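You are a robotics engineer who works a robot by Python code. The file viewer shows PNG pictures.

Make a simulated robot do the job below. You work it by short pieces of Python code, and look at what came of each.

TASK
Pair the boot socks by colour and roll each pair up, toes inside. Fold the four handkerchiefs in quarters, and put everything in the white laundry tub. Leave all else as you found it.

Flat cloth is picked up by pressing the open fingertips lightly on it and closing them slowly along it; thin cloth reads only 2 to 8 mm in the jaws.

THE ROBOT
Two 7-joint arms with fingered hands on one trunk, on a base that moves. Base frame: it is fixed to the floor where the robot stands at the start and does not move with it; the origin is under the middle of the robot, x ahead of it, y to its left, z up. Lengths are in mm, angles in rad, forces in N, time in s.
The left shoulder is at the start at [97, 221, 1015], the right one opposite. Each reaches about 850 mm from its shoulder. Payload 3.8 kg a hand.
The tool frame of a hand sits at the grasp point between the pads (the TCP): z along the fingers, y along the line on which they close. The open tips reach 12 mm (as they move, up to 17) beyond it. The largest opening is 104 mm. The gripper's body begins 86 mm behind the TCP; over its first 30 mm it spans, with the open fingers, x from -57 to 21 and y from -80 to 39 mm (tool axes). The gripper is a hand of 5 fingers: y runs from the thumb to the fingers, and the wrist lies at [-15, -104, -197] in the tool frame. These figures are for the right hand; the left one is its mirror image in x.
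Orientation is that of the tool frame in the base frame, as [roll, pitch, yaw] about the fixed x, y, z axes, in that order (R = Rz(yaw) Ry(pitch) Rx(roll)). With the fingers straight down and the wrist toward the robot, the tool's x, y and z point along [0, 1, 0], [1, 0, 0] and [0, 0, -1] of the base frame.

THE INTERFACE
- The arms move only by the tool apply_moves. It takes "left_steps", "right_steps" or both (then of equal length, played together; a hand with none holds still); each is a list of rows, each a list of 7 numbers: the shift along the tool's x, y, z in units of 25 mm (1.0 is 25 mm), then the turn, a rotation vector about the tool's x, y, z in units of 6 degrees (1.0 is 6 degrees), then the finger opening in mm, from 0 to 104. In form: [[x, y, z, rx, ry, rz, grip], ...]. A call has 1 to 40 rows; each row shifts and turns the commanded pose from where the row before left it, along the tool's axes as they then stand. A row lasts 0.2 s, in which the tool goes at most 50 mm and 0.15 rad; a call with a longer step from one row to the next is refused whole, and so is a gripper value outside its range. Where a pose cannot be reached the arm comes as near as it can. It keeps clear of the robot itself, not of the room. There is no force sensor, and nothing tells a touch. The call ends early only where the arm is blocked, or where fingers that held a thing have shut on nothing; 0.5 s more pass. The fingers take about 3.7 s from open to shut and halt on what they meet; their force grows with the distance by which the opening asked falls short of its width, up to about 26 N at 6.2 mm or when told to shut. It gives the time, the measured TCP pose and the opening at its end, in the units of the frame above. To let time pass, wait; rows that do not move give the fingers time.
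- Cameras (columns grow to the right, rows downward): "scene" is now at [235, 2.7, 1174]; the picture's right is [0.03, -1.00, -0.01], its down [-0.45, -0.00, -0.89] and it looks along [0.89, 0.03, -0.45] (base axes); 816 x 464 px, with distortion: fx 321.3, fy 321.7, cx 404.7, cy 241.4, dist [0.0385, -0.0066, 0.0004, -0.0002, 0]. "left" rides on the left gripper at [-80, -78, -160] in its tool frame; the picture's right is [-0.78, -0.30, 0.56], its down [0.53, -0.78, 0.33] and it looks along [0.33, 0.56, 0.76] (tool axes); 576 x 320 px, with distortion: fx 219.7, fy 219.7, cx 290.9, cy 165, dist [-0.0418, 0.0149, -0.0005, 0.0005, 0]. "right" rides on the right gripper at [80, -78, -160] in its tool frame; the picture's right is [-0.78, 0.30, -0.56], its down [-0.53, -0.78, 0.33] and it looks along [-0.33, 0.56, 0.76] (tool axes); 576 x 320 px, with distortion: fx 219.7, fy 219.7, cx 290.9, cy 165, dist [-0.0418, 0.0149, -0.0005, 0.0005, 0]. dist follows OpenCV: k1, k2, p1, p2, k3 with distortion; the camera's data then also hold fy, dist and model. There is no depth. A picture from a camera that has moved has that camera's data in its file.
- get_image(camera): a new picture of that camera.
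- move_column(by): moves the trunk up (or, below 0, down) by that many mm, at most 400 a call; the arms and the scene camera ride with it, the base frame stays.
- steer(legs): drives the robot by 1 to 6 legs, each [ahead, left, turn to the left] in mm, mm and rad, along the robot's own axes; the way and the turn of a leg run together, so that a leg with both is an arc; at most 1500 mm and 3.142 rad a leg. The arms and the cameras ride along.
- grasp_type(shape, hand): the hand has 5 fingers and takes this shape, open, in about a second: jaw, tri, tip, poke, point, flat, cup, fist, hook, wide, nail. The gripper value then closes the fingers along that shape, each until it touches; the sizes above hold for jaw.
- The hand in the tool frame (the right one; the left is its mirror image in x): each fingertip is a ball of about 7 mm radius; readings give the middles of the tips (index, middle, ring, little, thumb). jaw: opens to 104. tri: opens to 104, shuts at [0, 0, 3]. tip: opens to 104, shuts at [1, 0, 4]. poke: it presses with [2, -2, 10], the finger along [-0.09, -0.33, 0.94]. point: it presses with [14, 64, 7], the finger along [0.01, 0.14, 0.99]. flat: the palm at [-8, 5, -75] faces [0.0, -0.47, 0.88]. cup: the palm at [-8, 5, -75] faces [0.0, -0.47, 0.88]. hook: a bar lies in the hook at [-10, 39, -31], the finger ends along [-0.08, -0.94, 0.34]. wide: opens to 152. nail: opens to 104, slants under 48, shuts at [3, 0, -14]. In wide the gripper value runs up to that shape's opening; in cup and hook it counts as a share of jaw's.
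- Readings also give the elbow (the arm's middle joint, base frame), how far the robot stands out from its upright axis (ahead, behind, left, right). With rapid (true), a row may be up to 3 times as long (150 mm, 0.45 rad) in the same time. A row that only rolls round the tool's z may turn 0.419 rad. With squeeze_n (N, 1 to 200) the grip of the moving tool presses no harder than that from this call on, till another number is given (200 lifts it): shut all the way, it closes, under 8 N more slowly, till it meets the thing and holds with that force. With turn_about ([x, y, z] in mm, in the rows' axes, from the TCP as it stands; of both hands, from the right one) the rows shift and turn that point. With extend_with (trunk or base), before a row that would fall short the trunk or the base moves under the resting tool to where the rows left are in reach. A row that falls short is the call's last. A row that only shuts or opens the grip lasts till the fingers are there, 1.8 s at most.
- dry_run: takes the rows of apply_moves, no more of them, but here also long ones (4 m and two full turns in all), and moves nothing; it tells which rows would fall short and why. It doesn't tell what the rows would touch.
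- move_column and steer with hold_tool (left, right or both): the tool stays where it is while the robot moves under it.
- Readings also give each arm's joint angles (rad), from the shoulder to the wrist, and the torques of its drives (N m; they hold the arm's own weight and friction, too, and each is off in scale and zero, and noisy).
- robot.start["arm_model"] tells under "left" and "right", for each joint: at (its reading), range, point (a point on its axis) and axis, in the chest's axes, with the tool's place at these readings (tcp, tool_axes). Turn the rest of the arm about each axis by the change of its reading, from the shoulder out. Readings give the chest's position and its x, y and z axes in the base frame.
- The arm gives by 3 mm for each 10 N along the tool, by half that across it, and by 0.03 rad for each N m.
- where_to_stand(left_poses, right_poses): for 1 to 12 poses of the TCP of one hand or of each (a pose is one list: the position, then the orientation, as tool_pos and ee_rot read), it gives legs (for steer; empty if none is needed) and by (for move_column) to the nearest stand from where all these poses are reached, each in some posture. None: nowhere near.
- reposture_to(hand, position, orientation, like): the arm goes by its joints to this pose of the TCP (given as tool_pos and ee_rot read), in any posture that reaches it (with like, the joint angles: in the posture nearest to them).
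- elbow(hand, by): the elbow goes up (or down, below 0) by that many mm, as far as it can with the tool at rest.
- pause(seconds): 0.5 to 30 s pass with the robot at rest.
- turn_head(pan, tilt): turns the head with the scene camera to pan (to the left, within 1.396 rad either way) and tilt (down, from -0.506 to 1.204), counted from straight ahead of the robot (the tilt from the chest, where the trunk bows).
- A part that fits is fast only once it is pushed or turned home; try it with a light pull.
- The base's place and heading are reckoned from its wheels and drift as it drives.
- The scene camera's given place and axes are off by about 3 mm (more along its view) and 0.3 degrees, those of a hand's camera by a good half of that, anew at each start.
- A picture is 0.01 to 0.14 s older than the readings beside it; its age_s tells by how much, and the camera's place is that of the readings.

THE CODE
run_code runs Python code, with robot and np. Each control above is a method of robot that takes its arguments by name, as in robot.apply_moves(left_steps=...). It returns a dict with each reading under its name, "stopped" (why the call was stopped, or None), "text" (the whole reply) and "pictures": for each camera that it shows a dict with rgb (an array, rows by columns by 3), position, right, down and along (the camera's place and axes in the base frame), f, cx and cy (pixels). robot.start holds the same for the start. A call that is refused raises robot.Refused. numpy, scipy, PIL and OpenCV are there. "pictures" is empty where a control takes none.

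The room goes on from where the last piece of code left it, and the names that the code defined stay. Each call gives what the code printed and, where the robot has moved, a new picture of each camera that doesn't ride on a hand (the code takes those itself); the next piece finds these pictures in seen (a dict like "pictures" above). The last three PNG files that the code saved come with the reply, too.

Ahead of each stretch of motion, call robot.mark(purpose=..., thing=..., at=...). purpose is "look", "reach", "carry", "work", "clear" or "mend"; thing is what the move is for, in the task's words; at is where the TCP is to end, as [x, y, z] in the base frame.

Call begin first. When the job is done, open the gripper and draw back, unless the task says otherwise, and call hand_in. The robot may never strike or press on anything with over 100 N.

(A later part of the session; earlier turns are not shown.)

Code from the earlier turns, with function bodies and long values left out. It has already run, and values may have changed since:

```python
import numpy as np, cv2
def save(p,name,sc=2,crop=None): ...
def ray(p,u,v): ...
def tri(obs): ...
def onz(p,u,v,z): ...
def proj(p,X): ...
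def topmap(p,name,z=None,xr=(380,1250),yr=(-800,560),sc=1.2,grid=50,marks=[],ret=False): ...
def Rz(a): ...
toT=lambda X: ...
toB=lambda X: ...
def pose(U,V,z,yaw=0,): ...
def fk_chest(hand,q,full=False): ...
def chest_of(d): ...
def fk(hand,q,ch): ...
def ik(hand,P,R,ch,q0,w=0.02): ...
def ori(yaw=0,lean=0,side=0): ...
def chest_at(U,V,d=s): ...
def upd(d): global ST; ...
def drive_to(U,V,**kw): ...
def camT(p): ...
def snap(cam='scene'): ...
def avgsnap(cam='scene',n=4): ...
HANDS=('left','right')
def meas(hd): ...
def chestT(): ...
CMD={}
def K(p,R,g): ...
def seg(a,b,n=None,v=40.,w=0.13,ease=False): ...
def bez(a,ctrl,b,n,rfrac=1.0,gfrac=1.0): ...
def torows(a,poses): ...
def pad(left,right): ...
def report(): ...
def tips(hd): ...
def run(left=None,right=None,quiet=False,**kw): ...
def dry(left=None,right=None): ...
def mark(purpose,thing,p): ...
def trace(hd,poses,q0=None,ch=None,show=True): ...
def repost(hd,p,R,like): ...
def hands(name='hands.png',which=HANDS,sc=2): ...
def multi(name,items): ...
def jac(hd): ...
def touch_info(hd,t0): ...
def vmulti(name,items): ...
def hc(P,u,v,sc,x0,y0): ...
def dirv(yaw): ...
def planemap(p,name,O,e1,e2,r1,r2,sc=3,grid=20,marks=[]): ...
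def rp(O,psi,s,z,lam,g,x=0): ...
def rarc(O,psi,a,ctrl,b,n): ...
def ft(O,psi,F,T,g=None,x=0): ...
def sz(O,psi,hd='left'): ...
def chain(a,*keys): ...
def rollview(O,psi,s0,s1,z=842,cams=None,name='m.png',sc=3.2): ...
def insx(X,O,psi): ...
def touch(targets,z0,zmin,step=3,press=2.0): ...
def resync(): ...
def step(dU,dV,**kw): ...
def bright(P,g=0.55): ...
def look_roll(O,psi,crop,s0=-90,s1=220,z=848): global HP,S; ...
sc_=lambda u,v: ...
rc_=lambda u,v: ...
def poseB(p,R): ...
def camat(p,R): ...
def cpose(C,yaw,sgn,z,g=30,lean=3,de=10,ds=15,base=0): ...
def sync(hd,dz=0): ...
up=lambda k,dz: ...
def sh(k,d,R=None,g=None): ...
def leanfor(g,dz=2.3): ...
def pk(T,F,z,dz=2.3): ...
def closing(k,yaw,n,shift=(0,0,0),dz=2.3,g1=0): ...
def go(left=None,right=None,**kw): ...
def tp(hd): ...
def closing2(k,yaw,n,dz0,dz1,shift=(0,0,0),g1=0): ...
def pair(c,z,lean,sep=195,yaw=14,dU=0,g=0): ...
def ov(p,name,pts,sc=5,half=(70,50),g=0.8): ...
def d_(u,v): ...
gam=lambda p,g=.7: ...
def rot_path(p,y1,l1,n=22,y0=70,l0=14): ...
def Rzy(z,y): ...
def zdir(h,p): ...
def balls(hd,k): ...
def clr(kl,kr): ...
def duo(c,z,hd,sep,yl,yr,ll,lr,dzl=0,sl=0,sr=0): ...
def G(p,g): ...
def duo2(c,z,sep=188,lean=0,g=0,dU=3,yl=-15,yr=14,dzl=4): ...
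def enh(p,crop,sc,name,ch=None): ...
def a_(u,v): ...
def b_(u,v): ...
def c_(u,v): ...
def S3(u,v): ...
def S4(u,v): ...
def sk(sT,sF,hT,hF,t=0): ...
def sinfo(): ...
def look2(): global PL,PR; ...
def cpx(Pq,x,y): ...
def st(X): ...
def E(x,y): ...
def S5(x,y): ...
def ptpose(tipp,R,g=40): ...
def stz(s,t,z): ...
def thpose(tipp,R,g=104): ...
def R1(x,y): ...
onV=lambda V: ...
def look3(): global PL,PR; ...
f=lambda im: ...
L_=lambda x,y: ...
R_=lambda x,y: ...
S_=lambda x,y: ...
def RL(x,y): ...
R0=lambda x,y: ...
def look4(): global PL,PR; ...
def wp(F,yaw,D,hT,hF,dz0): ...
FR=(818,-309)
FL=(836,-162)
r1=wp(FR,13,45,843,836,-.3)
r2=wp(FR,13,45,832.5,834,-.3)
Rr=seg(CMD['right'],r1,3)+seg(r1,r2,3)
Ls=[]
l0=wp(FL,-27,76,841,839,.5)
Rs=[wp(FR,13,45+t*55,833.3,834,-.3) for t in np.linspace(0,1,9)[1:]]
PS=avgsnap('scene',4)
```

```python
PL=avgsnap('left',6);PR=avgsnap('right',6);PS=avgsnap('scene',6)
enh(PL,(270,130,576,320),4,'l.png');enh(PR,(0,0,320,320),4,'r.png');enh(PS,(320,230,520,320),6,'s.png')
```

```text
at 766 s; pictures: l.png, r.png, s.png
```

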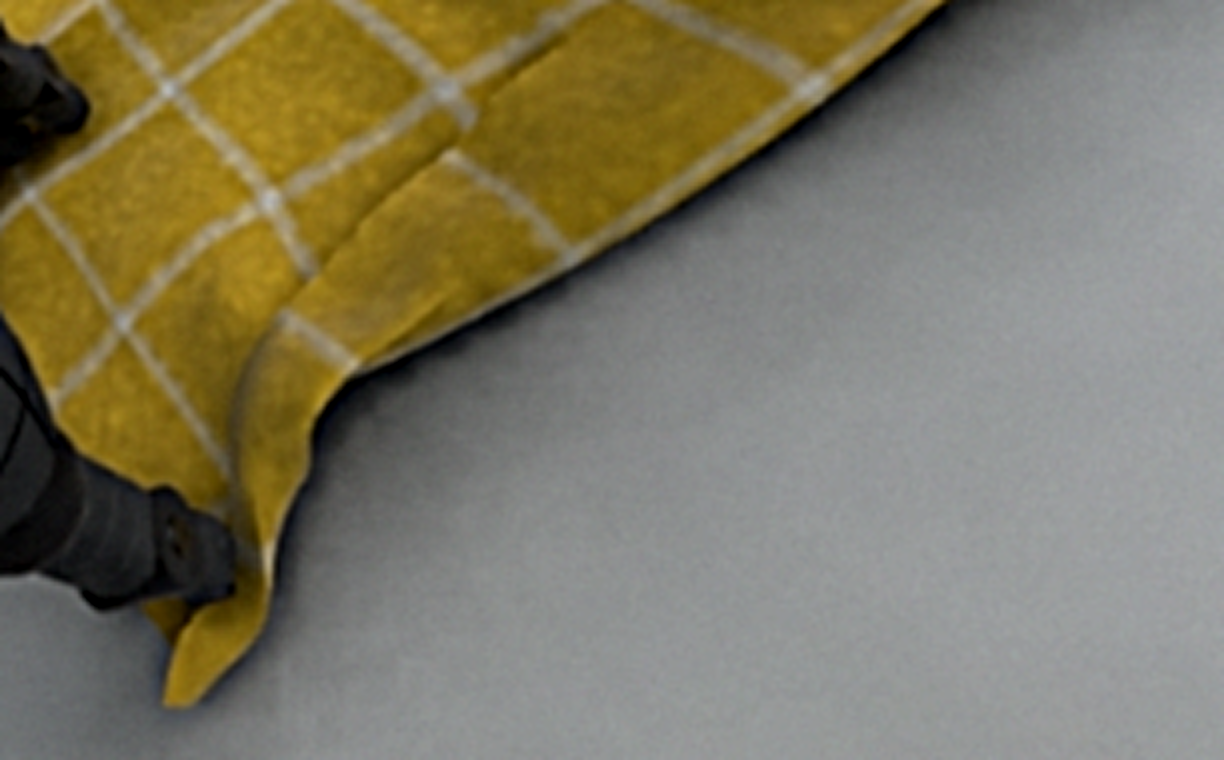

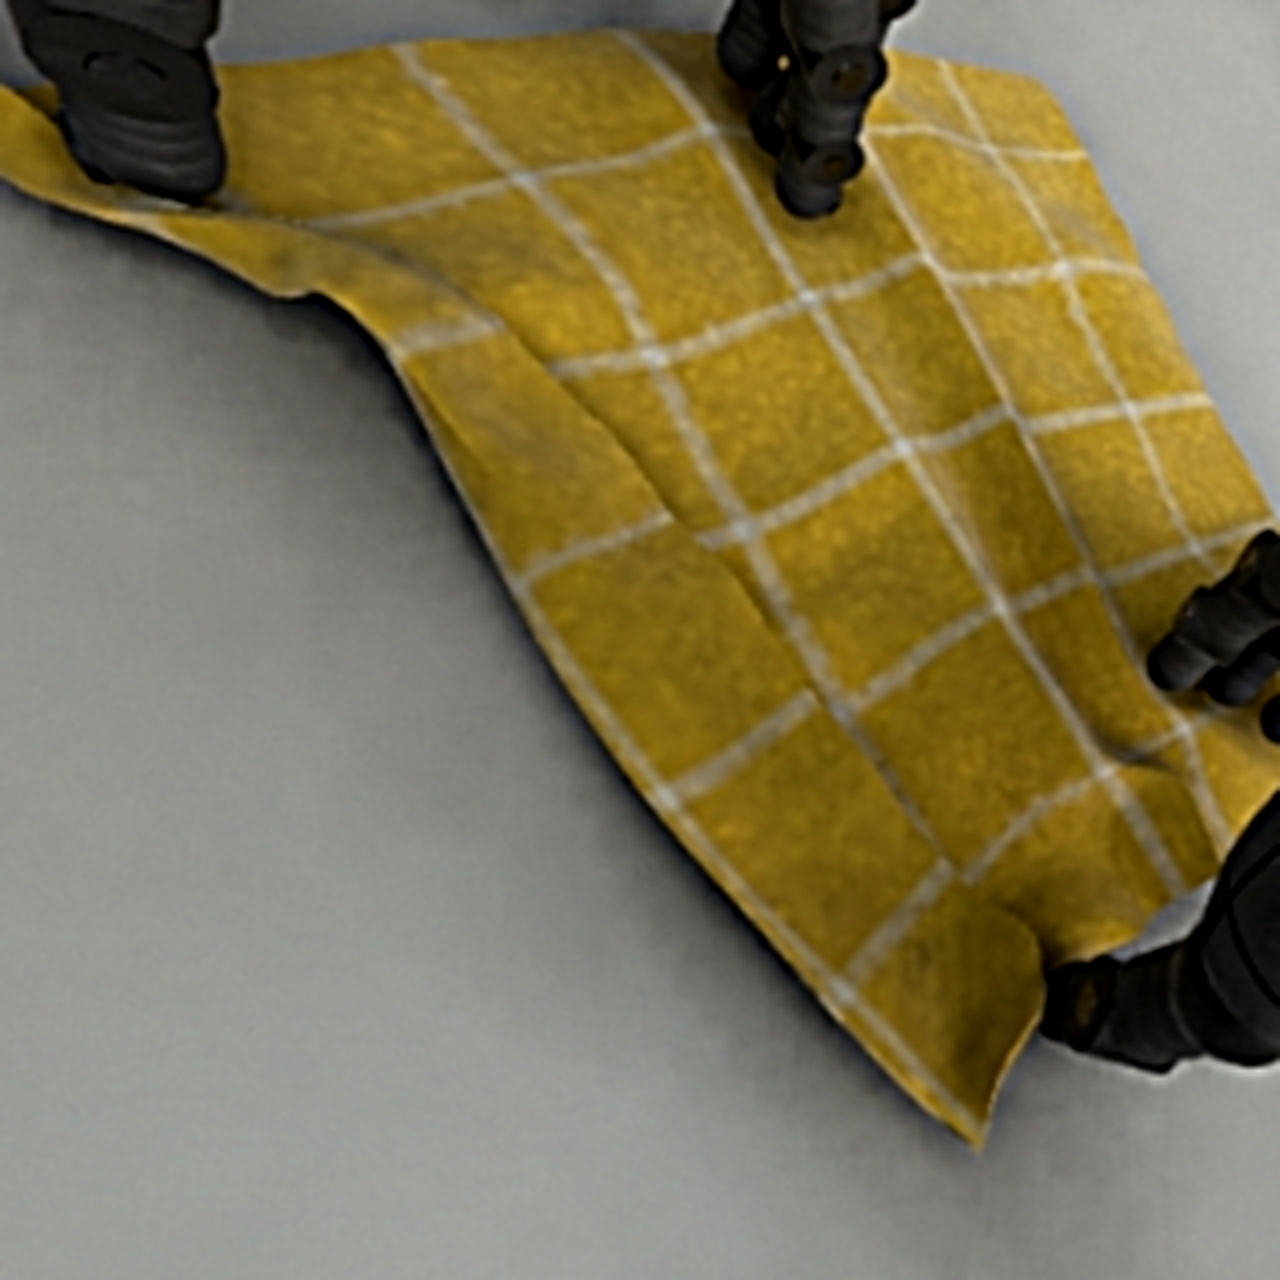

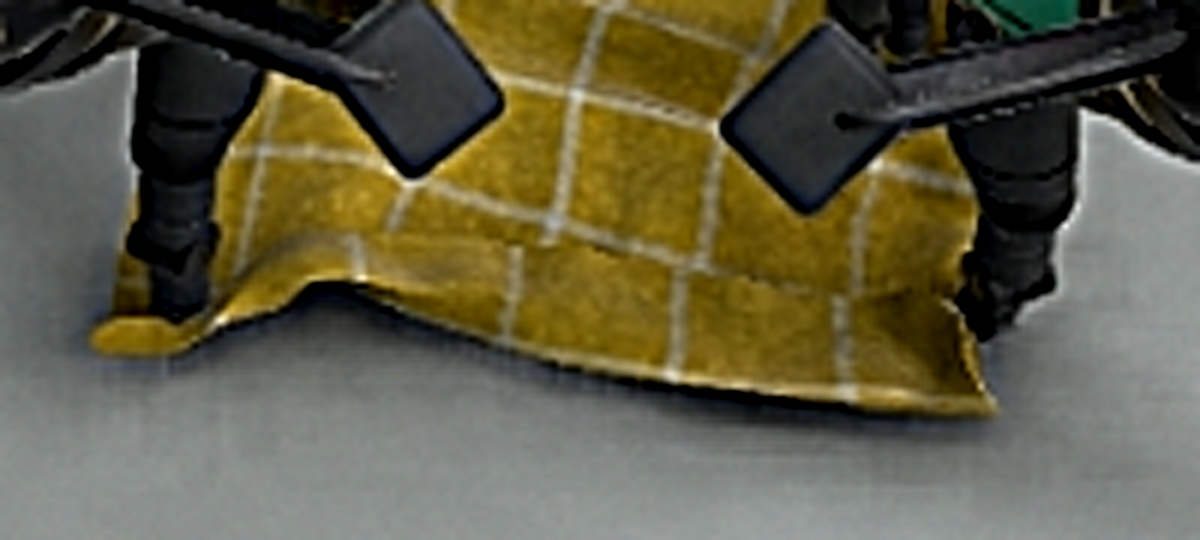

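```python
Lq=lambda u,v:(PL,270+u/4,130+v/4);Rq=lambda u,v:(PR,u/4,v/4);Sq=lambda u,v:(PS,320+u/6,230+v/6)
pts={'fold c2':[Lq(357,365),Rq(400,350),Sq(362,278)],'fold c3':[Lq(572,255),Rq(522,585),Sq(510,338)],'fold c4':[Lq(812,88),Rq(668,800),Sq(676,378)],
'fold c5':[Rq(843,990),Sq(848,395)],'fold end':[Rq(982,1140),Sq(995,408)],
'edge c2':[Lq(283,315),Rq(497,322),Sq(353,236)],'edge c3':[Lq(450,155),Rq(670,517),Sq(516,246)],'edge c4':[Rq(812,698),Sq(683,270)],'edge c5':[Rq(947,865),Sq(840,298)],'corner':[Rq(1037,940),Sq(950,303)],
'base r2c3':[Lq(443,92),Rq(742,525),Sq(555,220)],'base r2c2':[Lq(268,200),Rq(652,355)],'base r2c1':[Lq(122,322),Rq(523,178),Sq(260,150)],'base r3c2':[Lq(168,88),Rq(810,297)],'base r3c3':[Rq(903,445),Sq(578,95)],
'left tip':[Lq(180,705),Sq(95,345)],'fold c1':[Lq(268,560),Sq(218,322)]}
for k,v in pts.items():
    X,e=tri(v);print(k,X.round(1),e)
topmap(PR,'mr.png',828,(640,960),(-400,-60),3,20)
```

```text
fold c2 [ 734.9 -171.2  845.7] [0.6, 0.4, 0.3]
fold c3 [ 722.3 -208.8  837.3] [0.6, 0.3, 0.4]
fold c4 [ 711.5 -250.7  837.4] [1.3, 0.9, 1.2]
fold c5 [ 707.1 -293.9  833.6] [0.5, 0.5]
fold end [ 702.2 -330.   835.5] [0.4, 0.4]
edge c2 [ 754.9 -167.2  834.8] [1.1, 0.5, 0.6]
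edge c3 [ 750.8 -211.4  834.3] [0.8, 0.9, 0.8]
edge c4 [ 739.9 -254.   840.5] [0.2, 0.2]
edge c5 [ 737.7 -295.7  829.2] [0.7, 0.7]
corner [ 747.2 -328.9  807.5] [2.1, 2.1]
base r2c3 [ 759.  -221.   835.4] [1.2, 0.8, 0.5]
base r2c2 [ 775.1 -182.9  831.7] [1.3, 1.3]
base r2c1 [ 785.  -139.8  829.9] [1.2, 1.4, 0.5]
base r3c2 [ 813.6 -188.1  833.2] [1.4, 1.4]
base r3c3 [ 795.  -228.2  841.5] [0.3, 0.3]
left tip [ 721.3 -102.4  836.5] [0.2, 0.2]
fold c1 [ 726.7 -133.7  838.1] [0.0, 0.0]
at 766 s; pictures: mr.png
```

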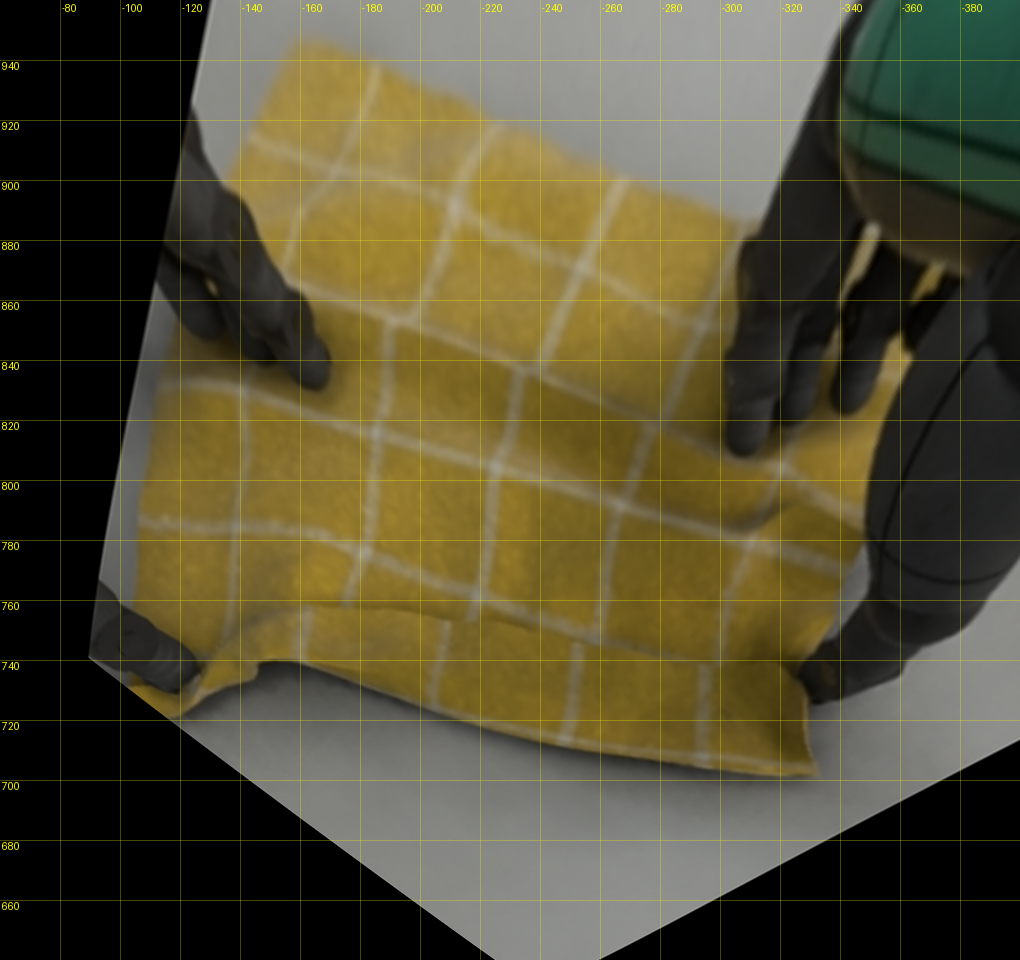

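```python
enh(PL,(440,0,576,130),8,'l.png');enh(PR,(190,180,330,320),8,'r.png')
print(tips('left').round(1),tips('right').round(1))
```

```text
[[ 833.  -168.3  838.7]
 [ 842.9 -153.3  838. ]
 [ 844.9 -135.3  842.8]
 [ 847.  -121.5  856.9]
 [ 736.5 -124.5  840.6]] [[ 815.6 -302.8  832.9]
 [ 826.3 -318.   834.4]
 [ 821.8 -335.4  836.1]
 [ 826.4 -350.9  852.5]
 [ 718.3 -332.2  833.5]]
at 766 s; pictures: l.png, r.png
```

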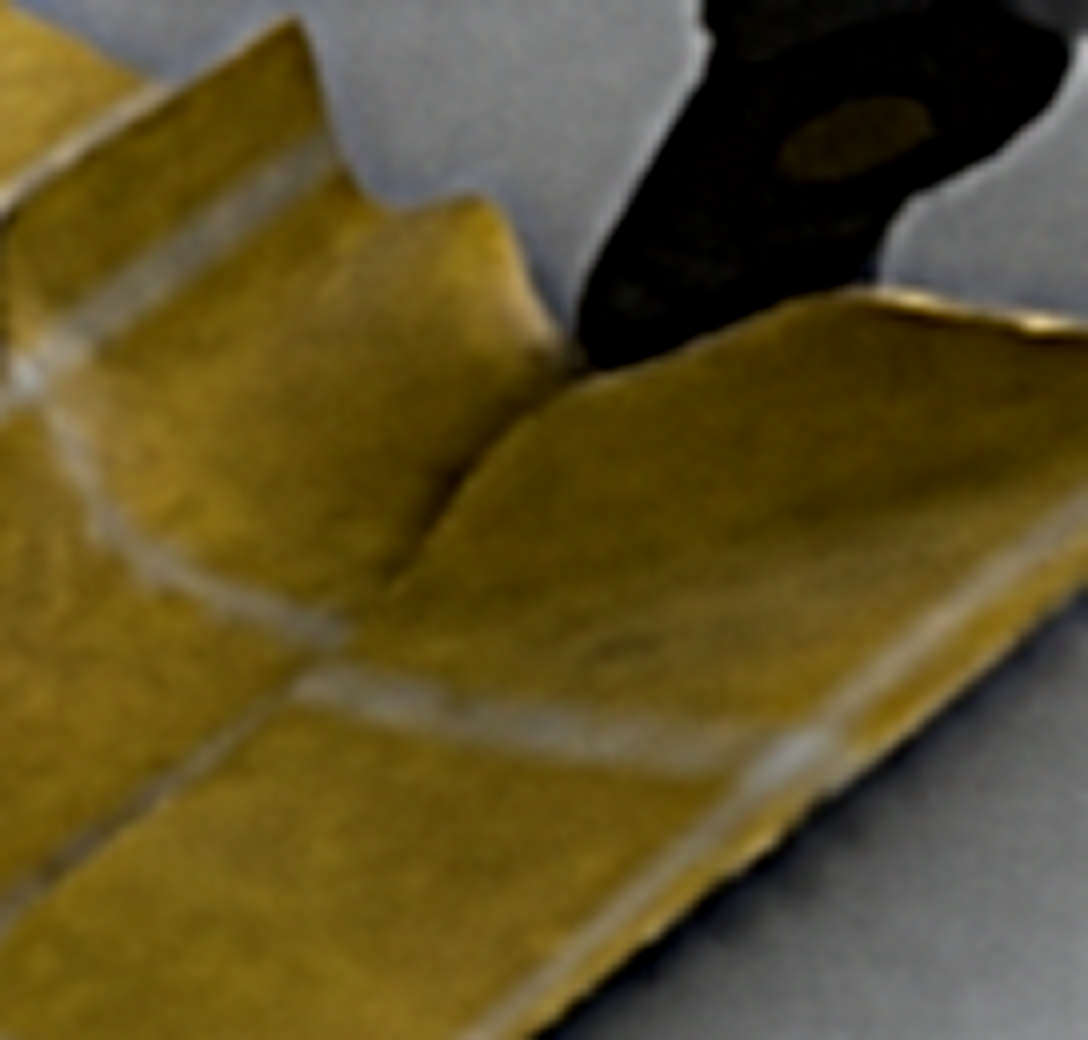

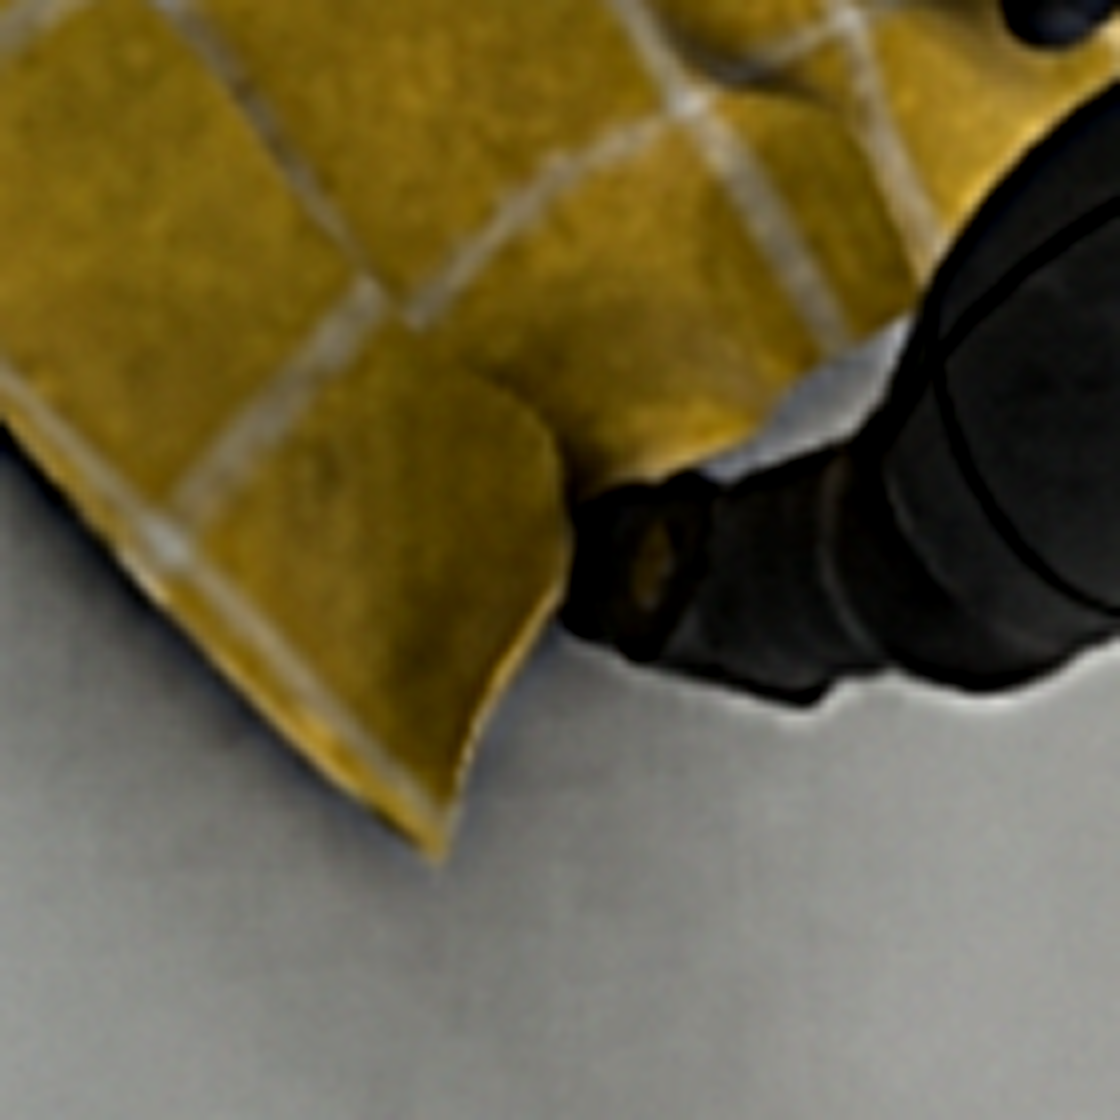

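```python
Lq=lambda u,v:(PL,440+u/8,v/8);Rq=lambda u,v:(PR,190+u/8,180+v/8)
for nm,a,b in [('corner',Lq(860,290),Rq(565,590)),('cornerb',Lq(860,290),Rq(572,520)),('mid',Lq(560,395),Rq(545,420)),('edge c5',Lq(295,690),Rq(372,290)),('fold c5',Lq(790,765),Rq(168,545)),('r3c5',Lq(25,385),Rq(688,108)),('r3 end',Lq(330,140),Rq(838,350))]:
    X,e=tri([a,b]);print(nm,X.round(1),e)
```

```text
corner [ 719.7 -318.5  856.4] [0.4, 0.4]
cornerb [ 719.7 -311.8  865.1] [1.5, 1.5]
mid [ 730.4 -309.2  854.6] [0.6, 0.6]
edge c5 [ 736.2 -293.7  836. ] [1.1, 1.1]
fold c5 [ 704.9 -291.2  847.1] [0.5, 0.5]
r3c5 [ 766.8 -304.9  850.1] [1.3, 1.3]
r3 end [ 759.9 -333.8  848. ] [1.6, 1.6]
at 766 s; pictures: none, as the robot has not moved
```

```python
def wp2(F,yaw,D,hT,hF,dz0,side=0):
    c=np.array(F,float)-dirv(yaw)[:2]*D/2
    return K(np.r_[c,(hT+hF)/2],ori(yaw,np.degrees(np.arctan2(dz0+hF-hT,D)),side),D-15)
FR=(793,-304)
a=wp2((815,-318),9,85,846,852,-.3,3)
b=wp2((797,-316),6,50,850,850,-.3,6)
c=wp2(FR,5,46,844,843,-.3,8)
e=wp2(FR,5,46,838,835.5,-.3,8)
Rr=chain(CMD['right'],(a,4),(b,6),(c,3),(e,3))
print([round(float(clr(CMD['left'],k)[0])) for k in Rr])
for k in (a,b,c,e): print((k[0]+k[1]@np.array([0,-k[2]/2-8,2.])).round(1))
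Rs=[wp2(FR,5,46+t*73,838+8*t*t,835.5,-.3,8) for t in np.linspace(0,1,11)[1:]]
Ls=[wp(FL,-21,106+13*t,841+9*t,838.5,.5) for t in np.linspace(0,1,11)[1:]]
print([round(float(clr(x,y)[0])) for x,y in zip(Ls,Rs)])
if min(clr(CMD['left'],k)[0] for k in Rr)>-8:
    mark('mend','yellow handkerchief: get the thumb under the folded hem',e[0])
    d=go(right=Rr);print(tp('right'))
    P=hands('h.png',HANDS,2)
```

```text
[9, 11, 13, 15, 14, 13, 13, 12, 12, 12, 9, 6, 3, 3, 3, 3]
[ 730.8 -331.2  844.1]
[ 746.7 -321.1  848.2]
[ 746.6 -307.8  842.2]
[ 746.6 -307.8  836.2]
[2, 2, 2, 2, 3, 3, 4, 5, 6, 7]
left p [ 786.5 -142.8  842.7] err [-0.1  0.2  2.7] rot [-0.2 -0.7  0.1] open 89.3 q [ 0.95  0.82 -1.16  2.2   0.56 -1.3   0.91] elb [ 565.  209. 1009.]
right p [ 771.4 -305.6  839.8] err [1.3 0.4 3. ] rot [-0.1 -0.3  0.2] open 30.6 q [ 0.89  0.94 -1.11  2.26  0.6  -1.3   1.18] elb [ 534. -649. 1020.]
[[792.6, -297.0, 835.5], [793.9, -314.3, 834.1], [748.1, -307.1, 838.4]]
at 769 s; pictures: scene, h.png
```

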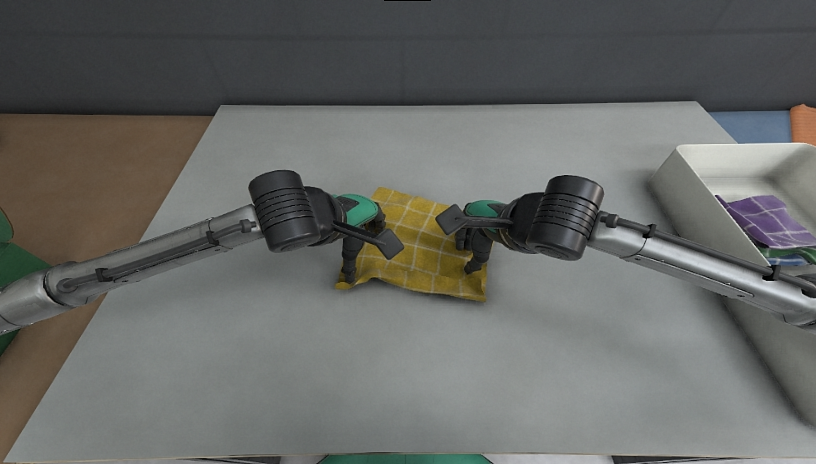

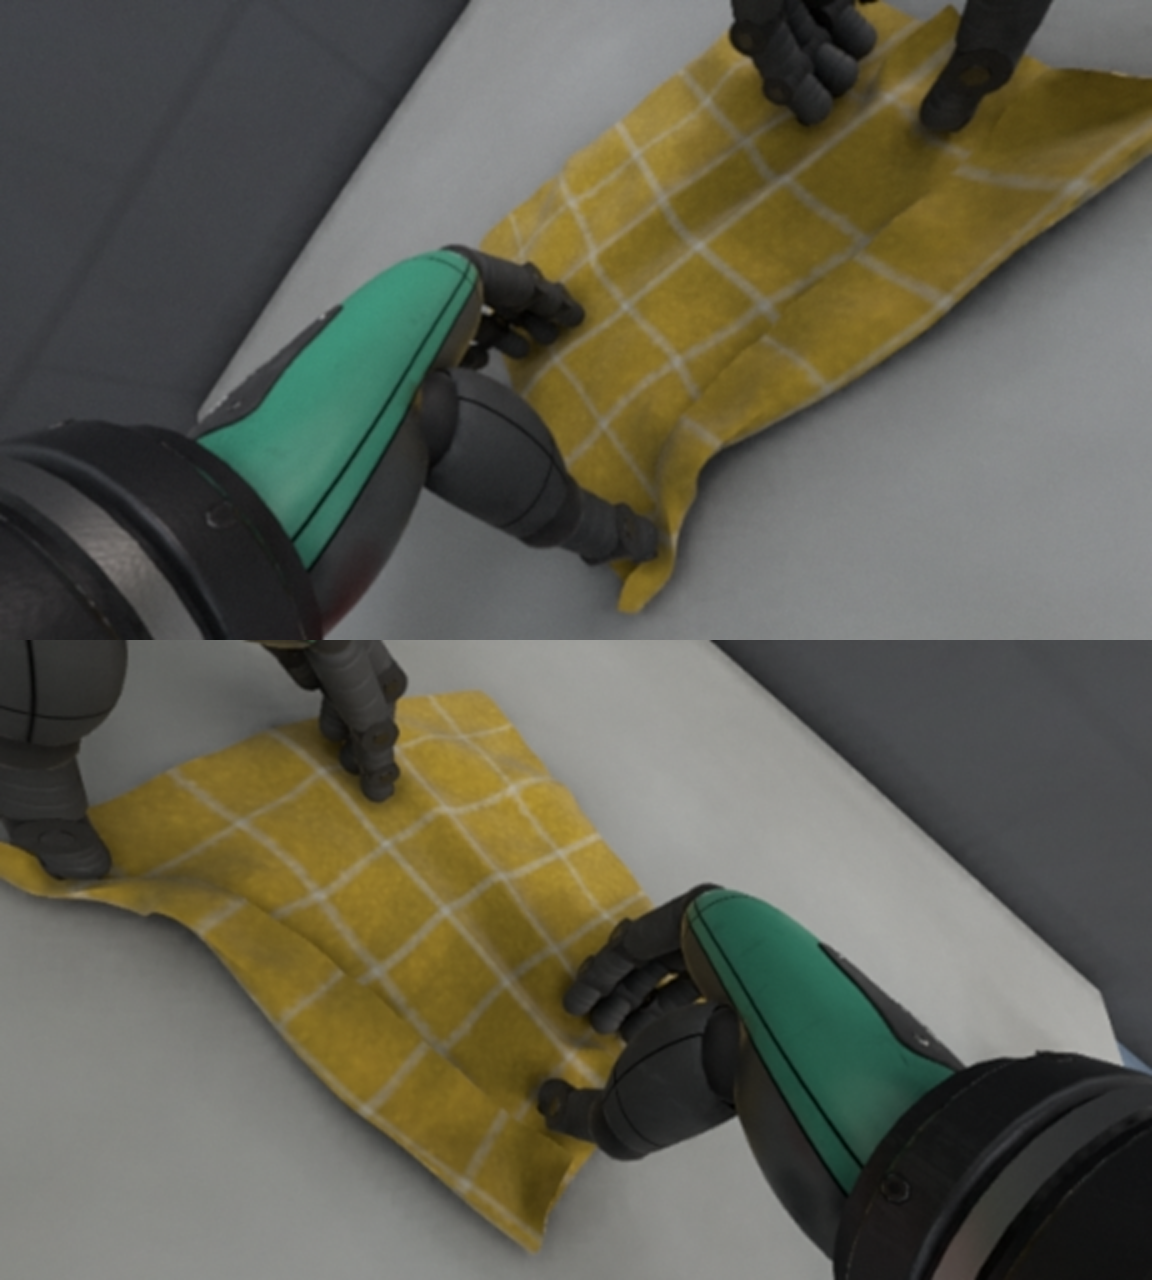

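```python
Rr=[wp2(FR,5,46,835.6,834.8,-.3,8)]*2+[wp2(FR,5,D,835.6,834.8,-.3,8) for D in (53,60,67,74)]
d=go(right=Rr);print(tp('right'))
P=hands('h.png',HANDS,2)
```

```text
left p [ 786.  -142.8  842.8] err [-0.5  0.2  2.8] rot [-0.2 -0.7  0.1] open 89.6 q [ 0.95  0.82 -1.16  2.2   0.56 -1.3   0.91] elb [ 565.  209. 1009.]
right p [ 756.3 -306.9  839.4] err [0.1 0.3 4.2] rot [-0.3 -0.4  0.3] open 60.5 q [ 0.84  0.99 -1.12  2.34  0.5  -1.28  1.23] elb [ 522. -657. 1021.]
[[791.3, -297.1, 836.8], [799.5, -313.8, 834.8], [719.5, -309.5, 836.6]]
at 771 s; pictures: scene, h.png
```

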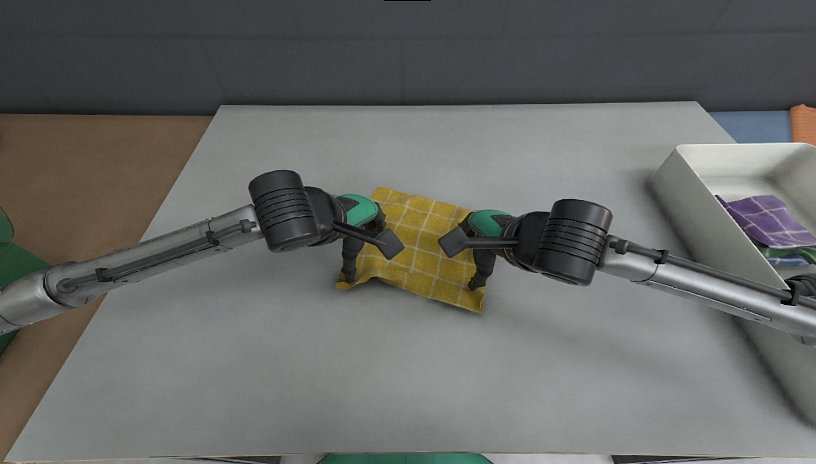

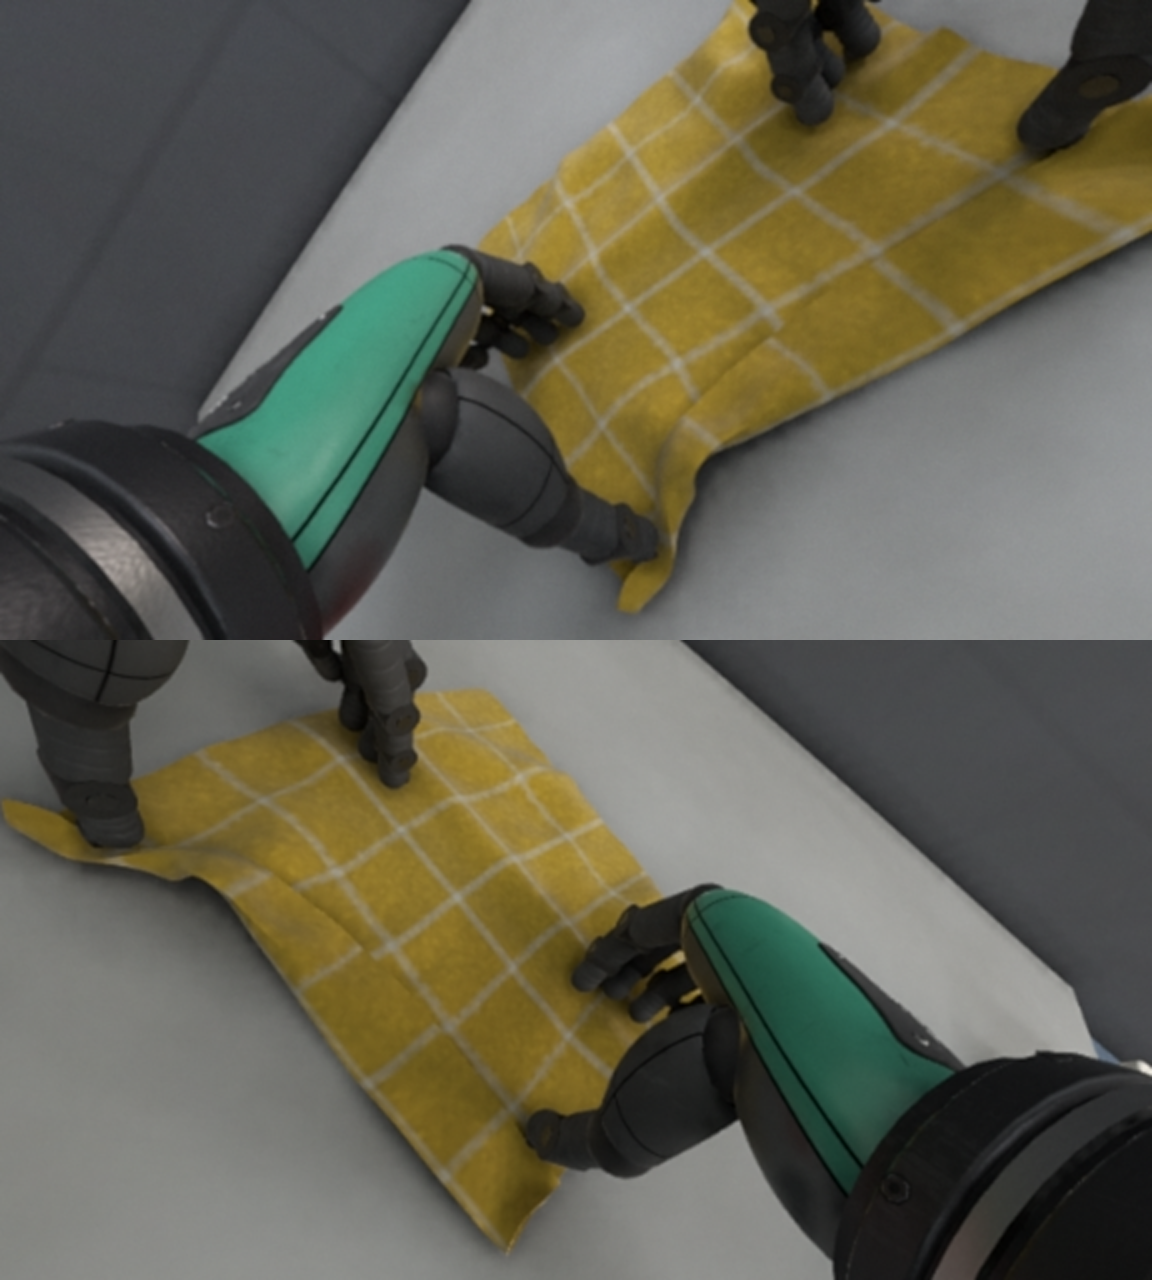

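```python
Rr=[wp2(FR,5,D,835.6,834.6,-.3,8) for D in (80,86,92,96)]
d=go(right=Rr);print(tp('right'))
P=hands('h.png',HANDS,2)
PS=avgsnap('scene',4);enh(PS,(320,230,520,340),6,'s.png')
```

```text
left p [ 785.9 -142.9  842.8] err [-0.6  0.1  2.8] rot [-0.2 -0.7  0.1] open 89.6 q [ 0.95  0.82 -1.16  2.2   0.56 -1.3   0.91] elb [ 565.  209. 1009.]
right p [ 745.7 -307.8  840. ] err [0.5 0.3 4.9] rot [-0.4 -0.7  0.1] open 84.2 q [ 0.83  1.   -1.13  2.38  0.48 -1.29  1.25] elb [ 516. -661. 1021.]
[[792.4, -296.5, 837.0], [798.5, -314.2, 834.7], [697.9, -313.4, 837.0]]
at 773 s; pictures: scene, h.png, s.png
```

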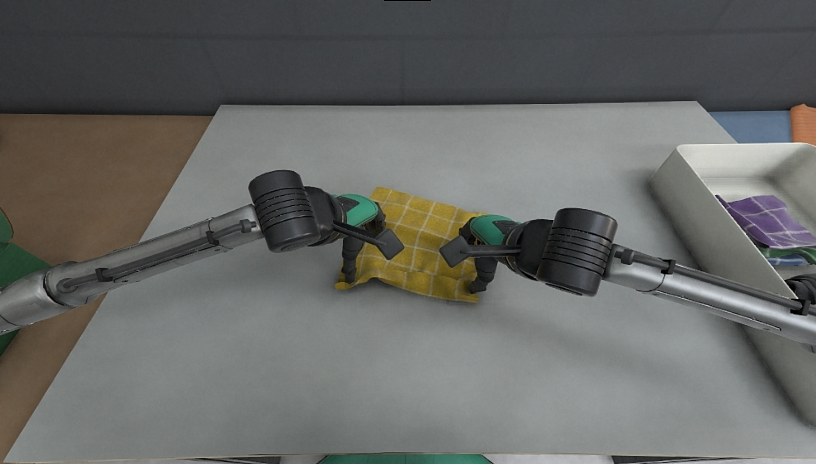

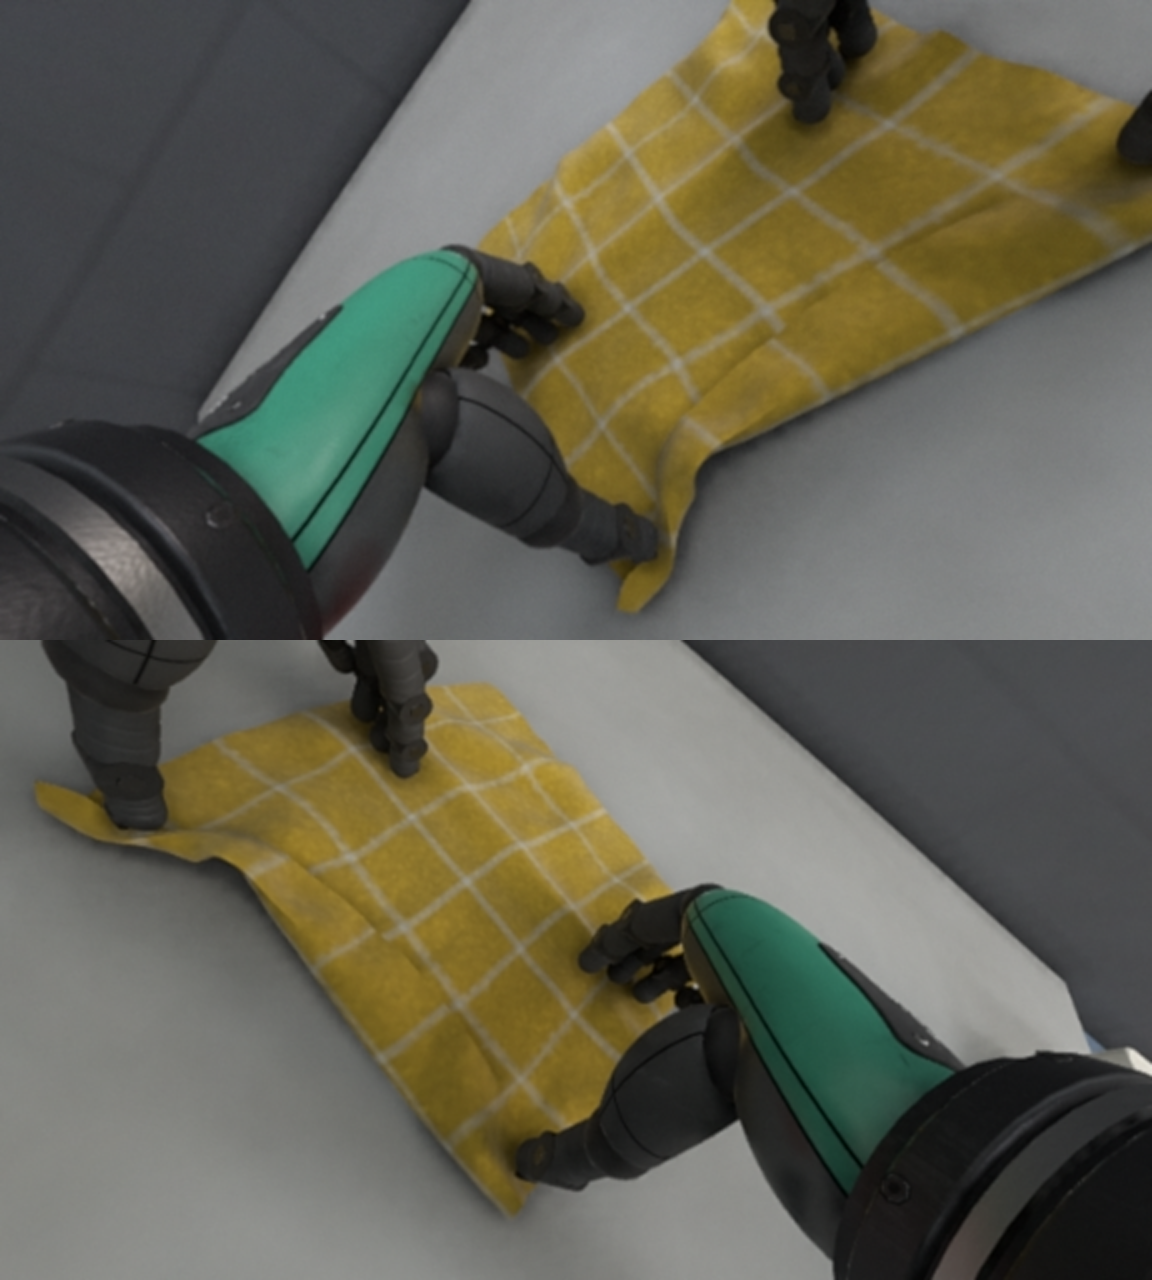

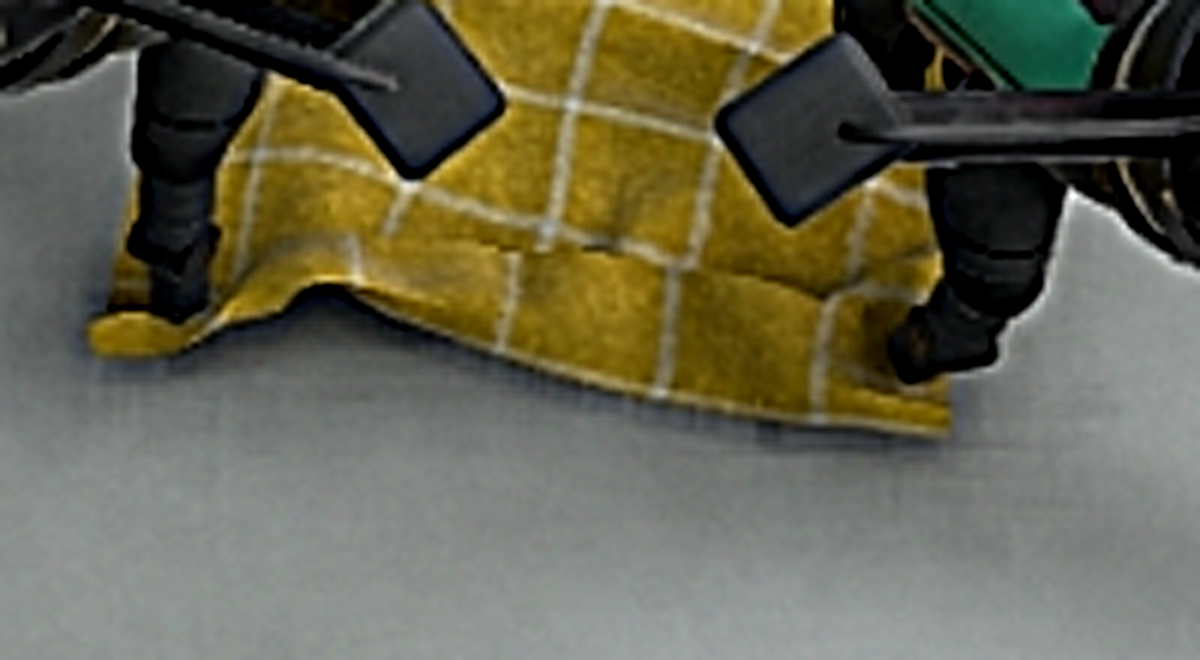

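```python
PL=avgsnap('left',8);PR=avgsnap('right',8)
enh(PL,(440,20,576,160),8,'l.png');enh(PR,(180,170,330,310),8,'r.png');enh(PR,(0,40,170,170),7,'r2.png')
```

```text
at 773 s; pictures: l.png, r.png, r2.png
```

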